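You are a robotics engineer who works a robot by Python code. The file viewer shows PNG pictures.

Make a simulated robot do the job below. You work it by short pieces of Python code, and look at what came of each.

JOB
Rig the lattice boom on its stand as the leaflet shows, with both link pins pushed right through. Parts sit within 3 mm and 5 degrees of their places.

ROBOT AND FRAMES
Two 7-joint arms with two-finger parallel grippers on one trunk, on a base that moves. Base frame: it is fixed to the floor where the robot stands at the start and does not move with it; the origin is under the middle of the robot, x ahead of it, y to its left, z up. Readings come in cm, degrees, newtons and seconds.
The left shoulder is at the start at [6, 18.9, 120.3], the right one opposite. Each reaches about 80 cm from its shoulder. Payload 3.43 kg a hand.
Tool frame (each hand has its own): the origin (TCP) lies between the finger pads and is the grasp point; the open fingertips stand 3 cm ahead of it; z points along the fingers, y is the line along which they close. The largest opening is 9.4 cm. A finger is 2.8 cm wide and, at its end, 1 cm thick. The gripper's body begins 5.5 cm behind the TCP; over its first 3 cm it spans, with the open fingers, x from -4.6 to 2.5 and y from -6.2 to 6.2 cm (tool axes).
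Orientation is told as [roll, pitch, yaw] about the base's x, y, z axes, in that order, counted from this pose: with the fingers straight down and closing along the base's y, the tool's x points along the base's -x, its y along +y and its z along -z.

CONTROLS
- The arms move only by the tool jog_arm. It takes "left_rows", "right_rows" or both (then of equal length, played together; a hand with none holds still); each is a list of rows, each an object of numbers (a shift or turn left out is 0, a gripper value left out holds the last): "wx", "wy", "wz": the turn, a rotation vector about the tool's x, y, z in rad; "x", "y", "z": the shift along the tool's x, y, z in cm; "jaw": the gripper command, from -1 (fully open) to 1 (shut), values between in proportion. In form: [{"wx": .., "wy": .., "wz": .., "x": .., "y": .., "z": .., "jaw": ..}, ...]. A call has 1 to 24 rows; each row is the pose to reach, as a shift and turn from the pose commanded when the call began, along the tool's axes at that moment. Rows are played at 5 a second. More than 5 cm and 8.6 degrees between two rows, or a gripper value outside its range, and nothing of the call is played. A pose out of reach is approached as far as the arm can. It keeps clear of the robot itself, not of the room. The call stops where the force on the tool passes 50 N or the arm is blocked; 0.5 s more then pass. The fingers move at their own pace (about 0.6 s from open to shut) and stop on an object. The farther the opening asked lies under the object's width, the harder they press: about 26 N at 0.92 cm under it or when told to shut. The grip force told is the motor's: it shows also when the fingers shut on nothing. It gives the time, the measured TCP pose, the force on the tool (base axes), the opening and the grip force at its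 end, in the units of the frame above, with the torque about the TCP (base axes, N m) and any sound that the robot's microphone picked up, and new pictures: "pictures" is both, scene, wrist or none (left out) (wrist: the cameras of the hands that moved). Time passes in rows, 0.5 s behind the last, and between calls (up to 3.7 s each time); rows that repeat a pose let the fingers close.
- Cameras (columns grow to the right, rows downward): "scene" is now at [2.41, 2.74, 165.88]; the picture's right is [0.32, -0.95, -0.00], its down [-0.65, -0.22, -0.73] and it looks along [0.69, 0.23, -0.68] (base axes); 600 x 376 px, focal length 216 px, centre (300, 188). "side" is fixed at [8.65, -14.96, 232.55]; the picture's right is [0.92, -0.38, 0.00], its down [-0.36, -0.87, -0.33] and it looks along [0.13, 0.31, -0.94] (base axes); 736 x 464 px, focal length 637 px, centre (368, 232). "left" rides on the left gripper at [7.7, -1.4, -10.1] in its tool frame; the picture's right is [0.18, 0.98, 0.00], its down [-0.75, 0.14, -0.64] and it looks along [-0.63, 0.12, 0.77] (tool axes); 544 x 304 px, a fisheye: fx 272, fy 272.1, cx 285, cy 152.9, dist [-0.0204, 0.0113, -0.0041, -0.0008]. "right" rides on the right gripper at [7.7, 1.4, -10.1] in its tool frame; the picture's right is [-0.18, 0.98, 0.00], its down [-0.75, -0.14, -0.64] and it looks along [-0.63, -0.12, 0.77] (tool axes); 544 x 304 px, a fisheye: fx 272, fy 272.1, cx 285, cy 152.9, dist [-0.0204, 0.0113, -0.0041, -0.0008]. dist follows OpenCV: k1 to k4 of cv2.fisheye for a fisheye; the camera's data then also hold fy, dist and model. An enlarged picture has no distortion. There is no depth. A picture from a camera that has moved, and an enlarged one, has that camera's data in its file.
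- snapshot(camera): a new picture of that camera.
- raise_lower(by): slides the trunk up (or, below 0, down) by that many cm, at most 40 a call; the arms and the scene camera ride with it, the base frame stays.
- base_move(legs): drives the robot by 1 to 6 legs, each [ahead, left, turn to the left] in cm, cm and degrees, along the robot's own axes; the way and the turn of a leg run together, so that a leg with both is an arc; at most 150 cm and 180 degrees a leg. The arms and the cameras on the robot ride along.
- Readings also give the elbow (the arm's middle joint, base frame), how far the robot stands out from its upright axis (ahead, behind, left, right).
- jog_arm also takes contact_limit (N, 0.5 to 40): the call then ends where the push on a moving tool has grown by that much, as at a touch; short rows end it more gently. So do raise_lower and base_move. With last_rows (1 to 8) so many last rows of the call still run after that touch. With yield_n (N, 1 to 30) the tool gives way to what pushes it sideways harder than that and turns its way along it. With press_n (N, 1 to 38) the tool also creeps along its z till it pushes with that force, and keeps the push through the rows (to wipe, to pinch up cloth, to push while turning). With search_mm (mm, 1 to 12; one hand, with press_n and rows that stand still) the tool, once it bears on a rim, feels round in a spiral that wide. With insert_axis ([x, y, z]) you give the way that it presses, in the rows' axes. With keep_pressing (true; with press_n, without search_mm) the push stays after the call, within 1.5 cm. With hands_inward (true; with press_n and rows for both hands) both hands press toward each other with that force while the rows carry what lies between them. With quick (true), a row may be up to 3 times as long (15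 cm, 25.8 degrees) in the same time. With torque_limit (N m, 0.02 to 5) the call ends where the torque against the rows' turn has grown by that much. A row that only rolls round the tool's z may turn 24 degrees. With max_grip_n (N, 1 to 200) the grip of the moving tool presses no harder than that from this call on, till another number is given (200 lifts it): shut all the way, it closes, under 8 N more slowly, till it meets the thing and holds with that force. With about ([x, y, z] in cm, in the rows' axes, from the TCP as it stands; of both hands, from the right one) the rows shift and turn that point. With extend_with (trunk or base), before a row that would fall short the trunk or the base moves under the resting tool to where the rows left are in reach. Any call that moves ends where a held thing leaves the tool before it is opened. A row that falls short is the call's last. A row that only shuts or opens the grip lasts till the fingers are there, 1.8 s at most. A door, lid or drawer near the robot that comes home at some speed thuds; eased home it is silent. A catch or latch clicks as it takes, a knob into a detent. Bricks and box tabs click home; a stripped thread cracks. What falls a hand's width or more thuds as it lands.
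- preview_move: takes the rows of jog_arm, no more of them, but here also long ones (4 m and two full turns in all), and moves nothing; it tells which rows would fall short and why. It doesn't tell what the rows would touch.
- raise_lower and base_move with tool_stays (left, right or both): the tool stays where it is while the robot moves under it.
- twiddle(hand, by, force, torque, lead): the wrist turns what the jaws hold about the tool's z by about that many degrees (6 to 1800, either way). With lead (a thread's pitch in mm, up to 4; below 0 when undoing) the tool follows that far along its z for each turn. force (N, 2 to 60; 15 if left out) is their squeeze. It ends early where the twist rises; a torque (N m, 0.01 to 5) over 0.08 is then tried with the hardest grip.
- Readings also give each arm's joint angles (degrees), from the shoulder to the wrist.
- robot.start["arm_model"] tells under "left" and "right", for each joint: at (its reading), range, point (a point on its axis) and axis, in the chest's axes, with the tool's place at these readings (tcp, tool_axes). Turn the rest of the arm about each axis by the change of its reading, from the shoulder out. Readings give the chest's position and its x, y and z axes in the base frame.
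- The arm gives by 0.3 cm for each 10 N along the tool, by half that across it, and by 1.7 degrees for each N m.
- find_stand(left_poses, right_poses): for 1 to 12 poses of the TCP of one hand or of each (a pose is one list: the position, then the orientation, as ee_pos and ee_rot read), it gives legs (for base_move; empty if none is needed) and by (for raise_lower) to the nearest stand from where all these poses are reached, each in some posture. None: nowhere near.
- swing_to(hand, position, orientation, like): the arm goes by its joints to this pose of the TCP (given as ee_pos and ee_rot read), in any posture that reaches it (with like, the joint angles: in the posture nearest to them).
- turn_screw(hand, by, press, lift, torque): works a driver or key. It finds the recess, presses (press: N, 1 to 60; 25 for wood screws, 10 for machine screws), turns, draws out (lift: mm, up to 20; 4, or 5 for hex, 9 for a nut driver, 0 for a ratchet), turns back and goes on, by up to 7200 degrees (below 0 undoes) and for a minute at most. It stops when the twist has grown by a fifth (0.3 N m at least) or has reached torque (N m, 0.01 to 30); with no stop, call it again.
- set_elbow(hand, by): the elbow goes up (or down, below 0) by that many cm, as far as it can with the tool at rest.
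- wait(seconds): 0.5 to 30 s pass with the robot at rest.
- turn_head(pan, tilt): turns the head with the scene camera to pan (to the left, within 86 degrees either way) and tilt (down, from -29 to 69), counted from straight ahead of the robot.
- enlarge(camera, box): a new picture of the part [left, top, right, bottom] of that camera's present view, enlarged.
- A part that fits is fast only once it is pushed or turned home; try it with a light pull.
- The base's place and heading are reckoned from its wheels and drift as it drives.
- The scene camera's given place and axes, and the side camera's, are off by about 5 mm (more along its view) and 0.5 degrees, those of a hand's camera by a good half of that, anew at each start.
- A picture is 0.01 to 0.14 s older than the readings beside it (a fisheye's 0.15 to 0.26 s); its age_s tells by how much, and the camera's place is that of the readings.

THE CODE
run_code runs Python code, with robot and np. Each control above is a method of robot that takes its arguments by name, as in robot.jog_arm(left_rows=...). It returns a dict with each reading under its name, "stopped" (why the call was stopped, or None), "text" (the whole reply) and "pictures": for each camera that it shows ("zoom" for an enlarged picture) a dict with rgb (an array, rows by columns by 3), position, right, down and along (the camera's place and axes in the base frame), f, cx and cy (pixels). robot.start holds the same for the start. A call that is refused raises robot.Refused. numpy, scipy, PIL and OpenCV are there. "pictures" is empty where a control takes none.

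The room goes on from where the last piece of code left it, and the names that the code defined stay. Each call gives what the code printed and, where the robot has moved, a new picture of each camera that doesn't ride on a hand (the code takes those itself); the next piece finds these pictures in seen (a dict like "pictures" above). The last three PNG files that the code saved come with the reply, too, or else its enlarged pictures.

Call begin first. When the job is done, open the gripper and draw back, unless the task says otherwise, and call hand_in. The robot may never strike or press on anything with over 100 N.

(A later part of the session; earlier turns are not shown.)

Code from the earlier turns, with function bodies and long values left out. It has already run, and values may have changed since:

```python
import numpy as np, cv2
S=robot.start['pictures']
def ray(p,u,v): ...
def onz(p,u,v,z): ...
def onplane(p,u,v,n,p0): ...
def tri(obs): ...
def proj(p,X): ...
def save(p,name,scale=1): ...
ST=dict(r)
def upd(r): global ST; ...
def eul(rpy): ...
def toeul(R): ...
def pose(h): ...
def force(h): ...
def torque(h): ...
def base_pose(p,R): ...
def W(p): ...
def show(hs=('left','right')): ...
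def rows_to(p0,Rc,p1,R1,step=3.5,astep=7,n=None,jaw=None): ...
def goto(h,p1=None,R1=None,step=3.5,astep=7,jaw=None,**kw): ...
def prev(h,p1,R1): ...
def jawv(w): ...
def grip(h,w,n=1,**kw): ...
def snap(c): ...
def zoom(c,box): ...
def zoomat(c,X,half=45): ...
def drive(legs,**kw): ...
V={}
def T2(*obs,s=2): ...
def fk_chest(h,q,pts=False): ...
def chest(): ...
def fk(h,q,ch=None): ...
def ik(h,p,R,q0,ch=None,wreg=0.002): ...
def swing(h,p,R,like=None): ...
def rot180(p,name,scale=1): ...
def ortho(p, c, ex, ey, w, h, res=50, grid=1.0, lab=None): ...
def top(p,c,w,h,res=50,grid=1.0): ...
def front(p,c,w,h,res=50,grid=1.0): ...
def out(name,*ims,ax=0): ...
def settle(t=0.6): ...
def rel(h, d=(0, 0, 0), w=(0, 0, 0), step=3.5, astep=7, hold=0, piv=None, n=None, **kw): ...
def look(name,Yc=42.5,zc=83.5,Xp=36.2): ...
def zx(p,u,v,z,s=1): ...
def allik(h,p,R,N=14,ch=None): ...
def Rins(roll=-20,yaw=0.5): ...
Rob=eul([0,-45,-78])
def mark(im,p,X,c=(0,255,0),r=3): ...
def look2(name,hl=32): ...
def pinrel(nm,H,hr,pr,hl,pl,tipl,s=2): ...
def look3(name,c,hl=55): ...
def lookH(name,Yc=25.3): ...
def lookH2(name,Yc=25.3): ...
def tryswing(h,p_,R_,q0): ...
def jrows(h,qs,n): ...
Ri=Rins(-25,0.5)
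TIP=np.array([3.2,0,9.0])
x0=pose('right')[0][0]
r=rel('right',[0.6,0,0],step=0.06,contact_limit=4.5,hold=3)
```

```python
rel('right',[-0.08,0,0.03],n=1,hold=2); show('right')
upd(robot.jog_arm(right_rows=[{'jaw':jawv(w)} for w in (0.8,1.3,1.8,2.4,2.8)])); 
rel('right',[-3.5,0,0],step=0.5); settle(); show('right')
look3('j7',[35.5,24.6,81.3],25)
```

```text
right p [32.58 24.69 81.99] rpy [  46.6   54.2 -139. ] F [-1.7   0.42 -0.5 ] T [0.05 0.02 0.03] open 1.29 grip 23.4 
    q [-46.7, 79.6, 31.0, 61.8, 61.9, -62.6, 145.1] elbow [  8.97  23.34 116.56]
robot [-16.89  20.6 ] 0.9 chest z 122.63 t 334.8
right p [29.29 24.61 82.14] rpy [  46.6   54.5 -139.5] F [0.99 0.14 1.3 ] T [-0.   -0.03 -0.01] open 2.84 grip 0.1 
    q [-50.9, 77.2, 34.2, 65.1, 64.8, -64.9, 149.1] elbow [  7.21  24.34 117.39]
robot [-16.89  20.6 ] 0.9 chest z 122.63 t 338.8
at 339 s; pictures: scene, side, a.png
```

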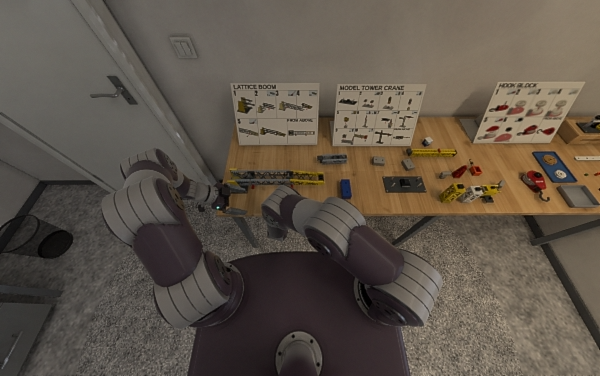

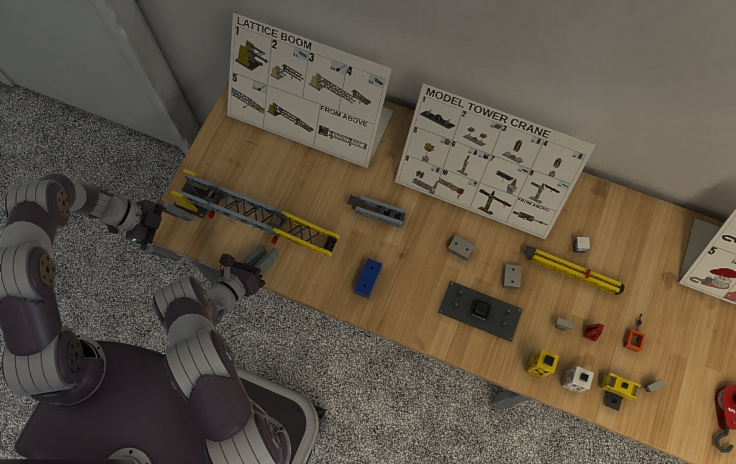

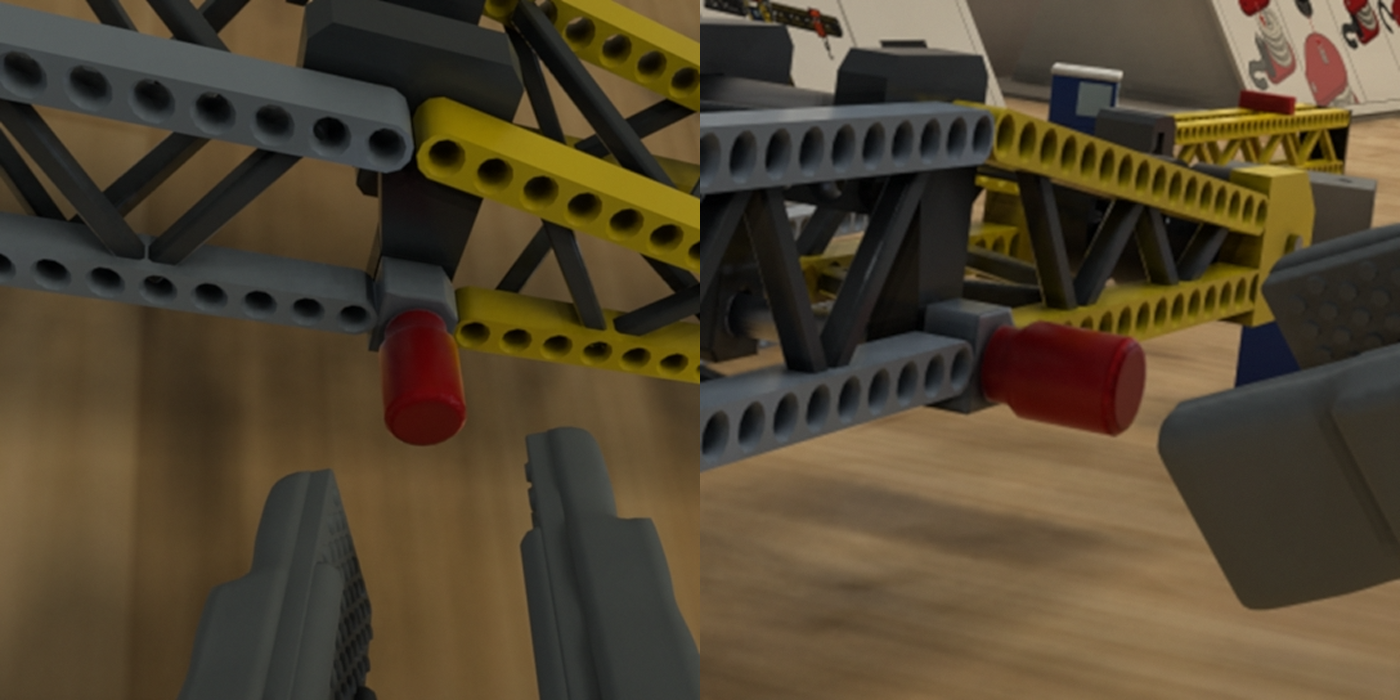

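```python
rel('right',[-3,0,0],step=1); grip('right',9.4)
goto('right',[26,18.6,101],Ri,step=2.5)
goto('left',[18,52,99],Rob,step=2.5)
ok=tryswing('right',[28,8,104],eul([0,0,-90]),[0,20,35,90,0,30,100])
if not ok:
    upd(robot.jog_arm(right_rows=jrows('right',[[-8,11,28,119,0,-26,132]],[22]))); settle()
    qn=np.array(ST['right_joint angles']); qn[4]=0
    upd(robot.jog_arm(right_rows=jrows('right',[qn,qn+np.array([0,5,-12,0,0,50,-3])],[2,16])))
settle(); show()
```

```text
[ 28   8 104] [-9. 20. 34. 90.  0. 36. 99.] 0.0
left p [18.   51.89 98.94] rpy [  0.  -44.9 -78.3] F [ 0.49 -0.21  0.  ] T [-0.02 -0.04 -0.01] open 9.42 grip 0.0 
    q [45.2, 25.9, 49.2, 81.8, -137.5, -60.2, 21.9] elbow [  5.03  55.89 137.29]
right p [ 27.93   8.06 104.03] rpy [  0.   -0.2 -90. ] F [ 0.64  1.2  -0.6 ] T [ 0.01 -0.04  0.  ] open 9.37 grip 0.0 
    q [-8.9, 22.2, 27.2, 95.0, -0.3, 35.6, 99.7] elbow [  9.71   4.84 144.42]
robot [-16.89  20.6 ] 0.9 chest z 122.11 t 347.7
at 348 s; pictures: scene, side
```

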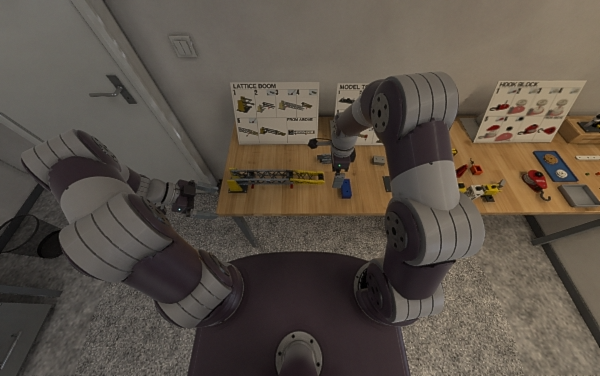

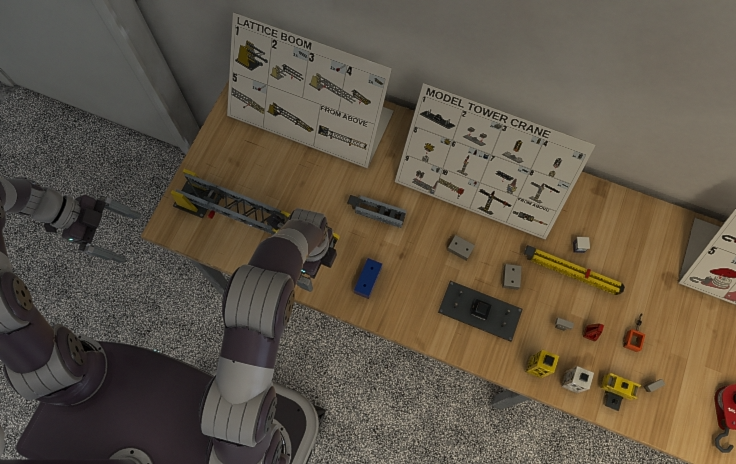

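```python
drive([[5,11,0]])
ims=[]
for Yj in (24.6,41.9):
    row=[]
    for Xt in (34.2,40.6):
        goto('right',[Xt,Yj-2.0,95],eul([0,0,-90]),step=2.5); settle()
        z=zoomat('right',[38,Yj,81.1],75); V['f%d_%d'%(Yj,Xt)]=z
        row.append(top(z,[38,Yj,81.1],5,11,res=72))
    ims+=row
show()
out('a.png',*ims,ax=1)
```

```text
left p [23.01 62.55 99.08] rpy [  0.  -44.9 -78.4] F [-0.07 -0.35  0.4 ] T [ 0.01 -0.01  0.01] open 9.42 grip 0.0 
    q [45.2, 25.8, 49.3, 81.9, -137.4, -60.1, 21.8] elbow [ 10.39  66.86 137.26]
right p [40.45 39.9  95.  ] rpy [  0.2   0.1 -89.8] F [-0.57  0.42 -0.4 ] T [-0.02  0.01  0.  ] open 9.37 grip 0.0 
    q [-30.3, 61.9, 13.8, 53.9, 0.0, 50.1, 120.4] elbow [ 20.3   27.71 130.19]
robot [-11.53  31.41] 0.3 chest z 122.19 t 357.3
at 357 s; pictures: scene, side, a.png
```

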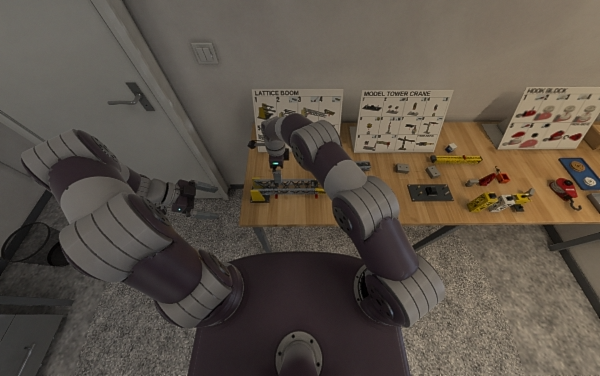

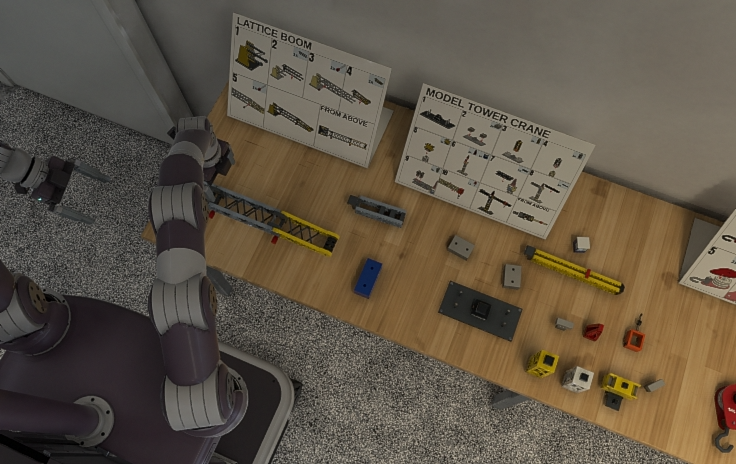

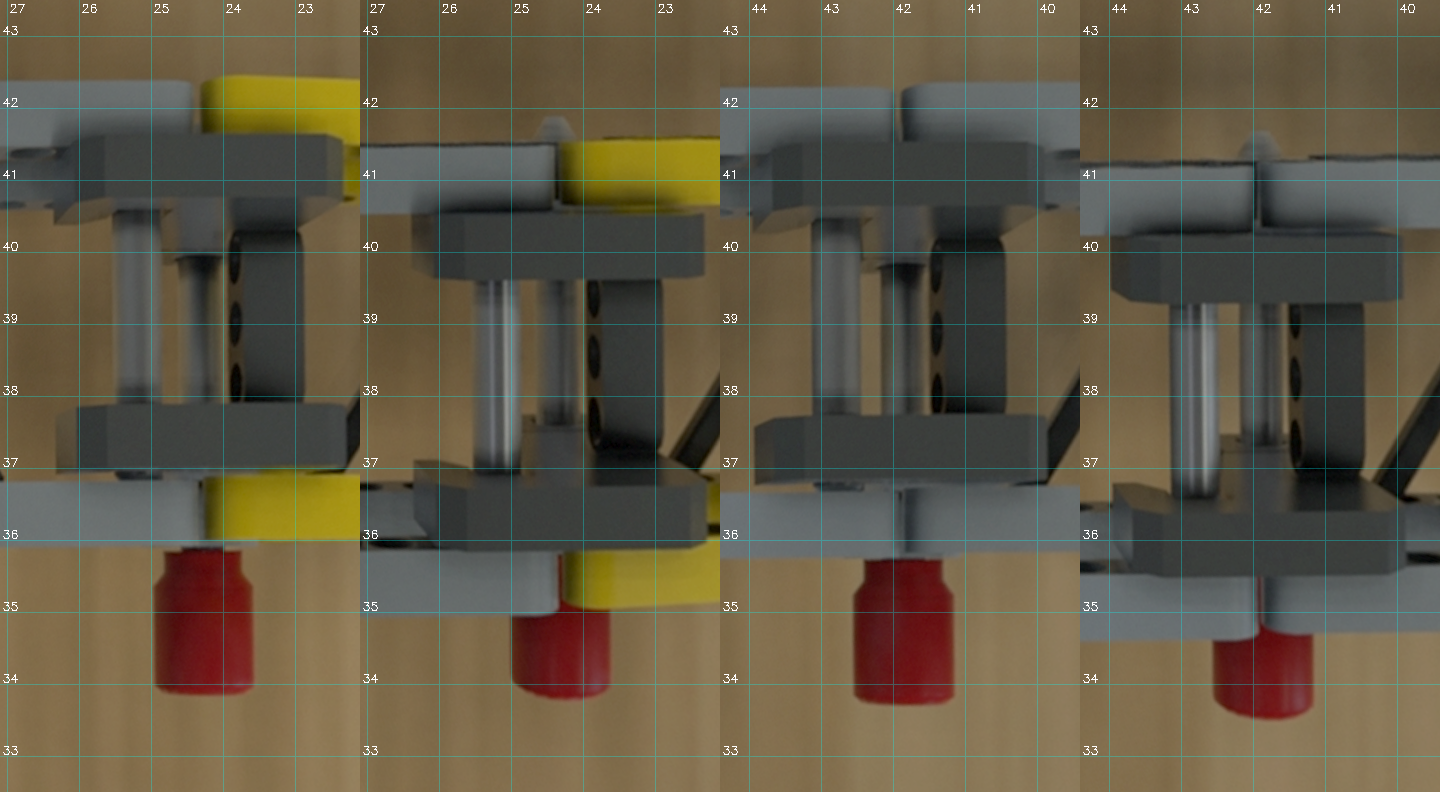

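```python
goto('right',[28,22,106],eul([0,0,-60]),step=3)
drive([[-22,0,0]]); settle(3); show()
s=snap('side'); a=np.array(S['side']['rgb'],np.uint8); b=np.array(s['rgb'],np.uint8)
out('a.png',a,b,ax=1)
z=zoom('side',[160,150,360,280]); save(z,'b.png',1.5)
out('c.png',top(z,[38.5,32,84.6],48,12,res=28,grid=2))
```

```text
left p [ 1.22 62.59 98.98] rpy [ -0.  -44.9 -78.1] F [-0.14 -0.28  0.4 ] T [-0.01  0.03  0.01] open 9.42 grip 0.1 
    q [45.2, 26.0, 49.2, 81.7, -137.5, -60.2, 21.9] elbow [-11.37  66.74 137.51]
right p [  6.75  22.08 106.33] rpy [ -0.1  -0.1 -59.6] F [-0.21  0.35 -1.4 ] T [0. 0. 0.] open 9.37 grip 0.0 
    q [-15.5, 12.8, 29.6, 103.1, -0.1, 34.5, 75.9] elbow [-10.68  17.16 146.87]
robot [-33.36  31.14] 0.7 chest z 122.08 t 364.6
at 365 s; pictures: scene, side, a.png, b.png, c.png
```

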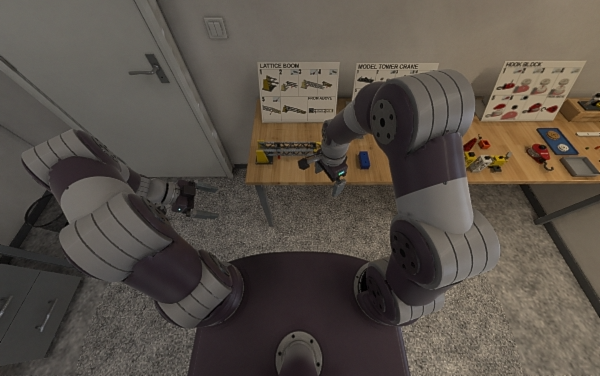

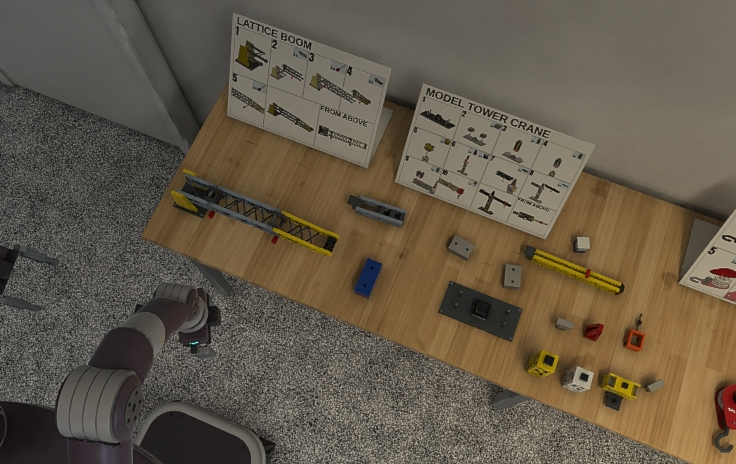

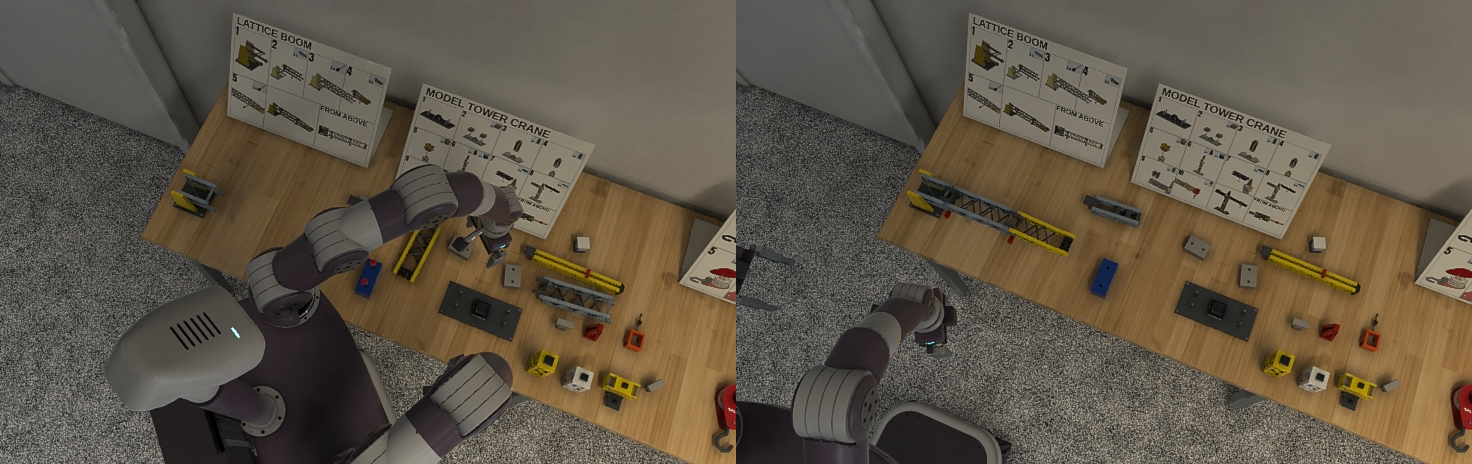

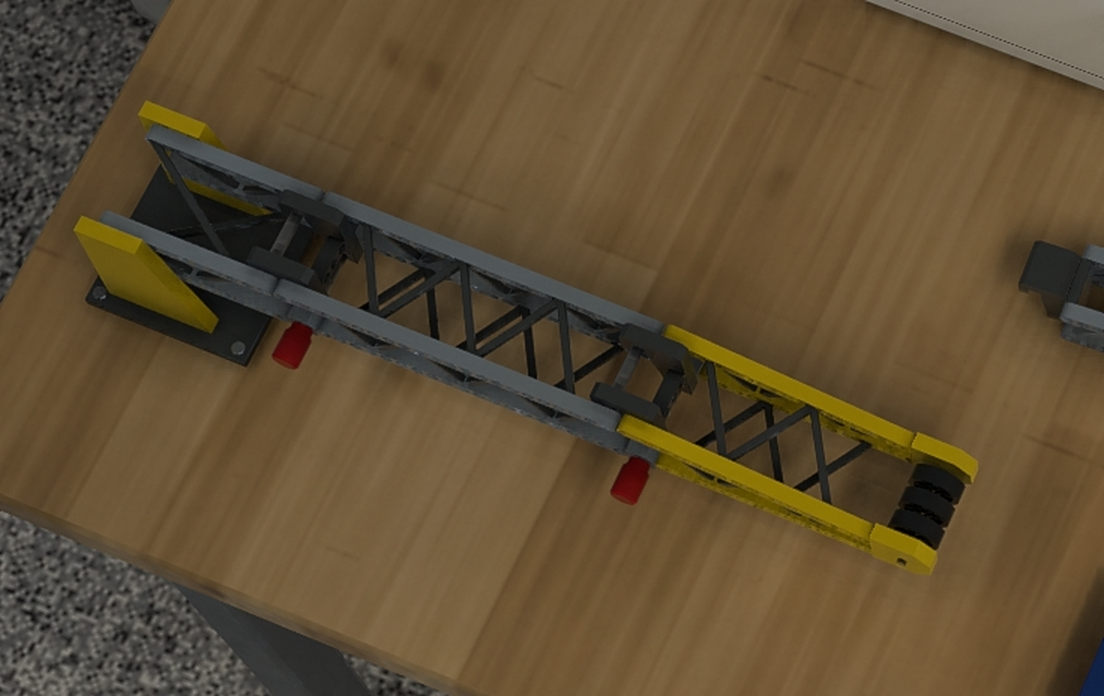

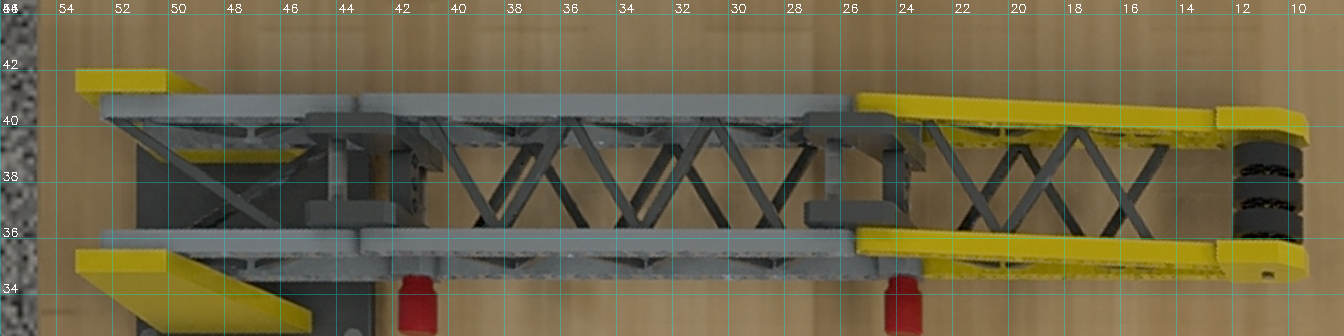

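Request:
hand_in()

```text
Handed in.
```

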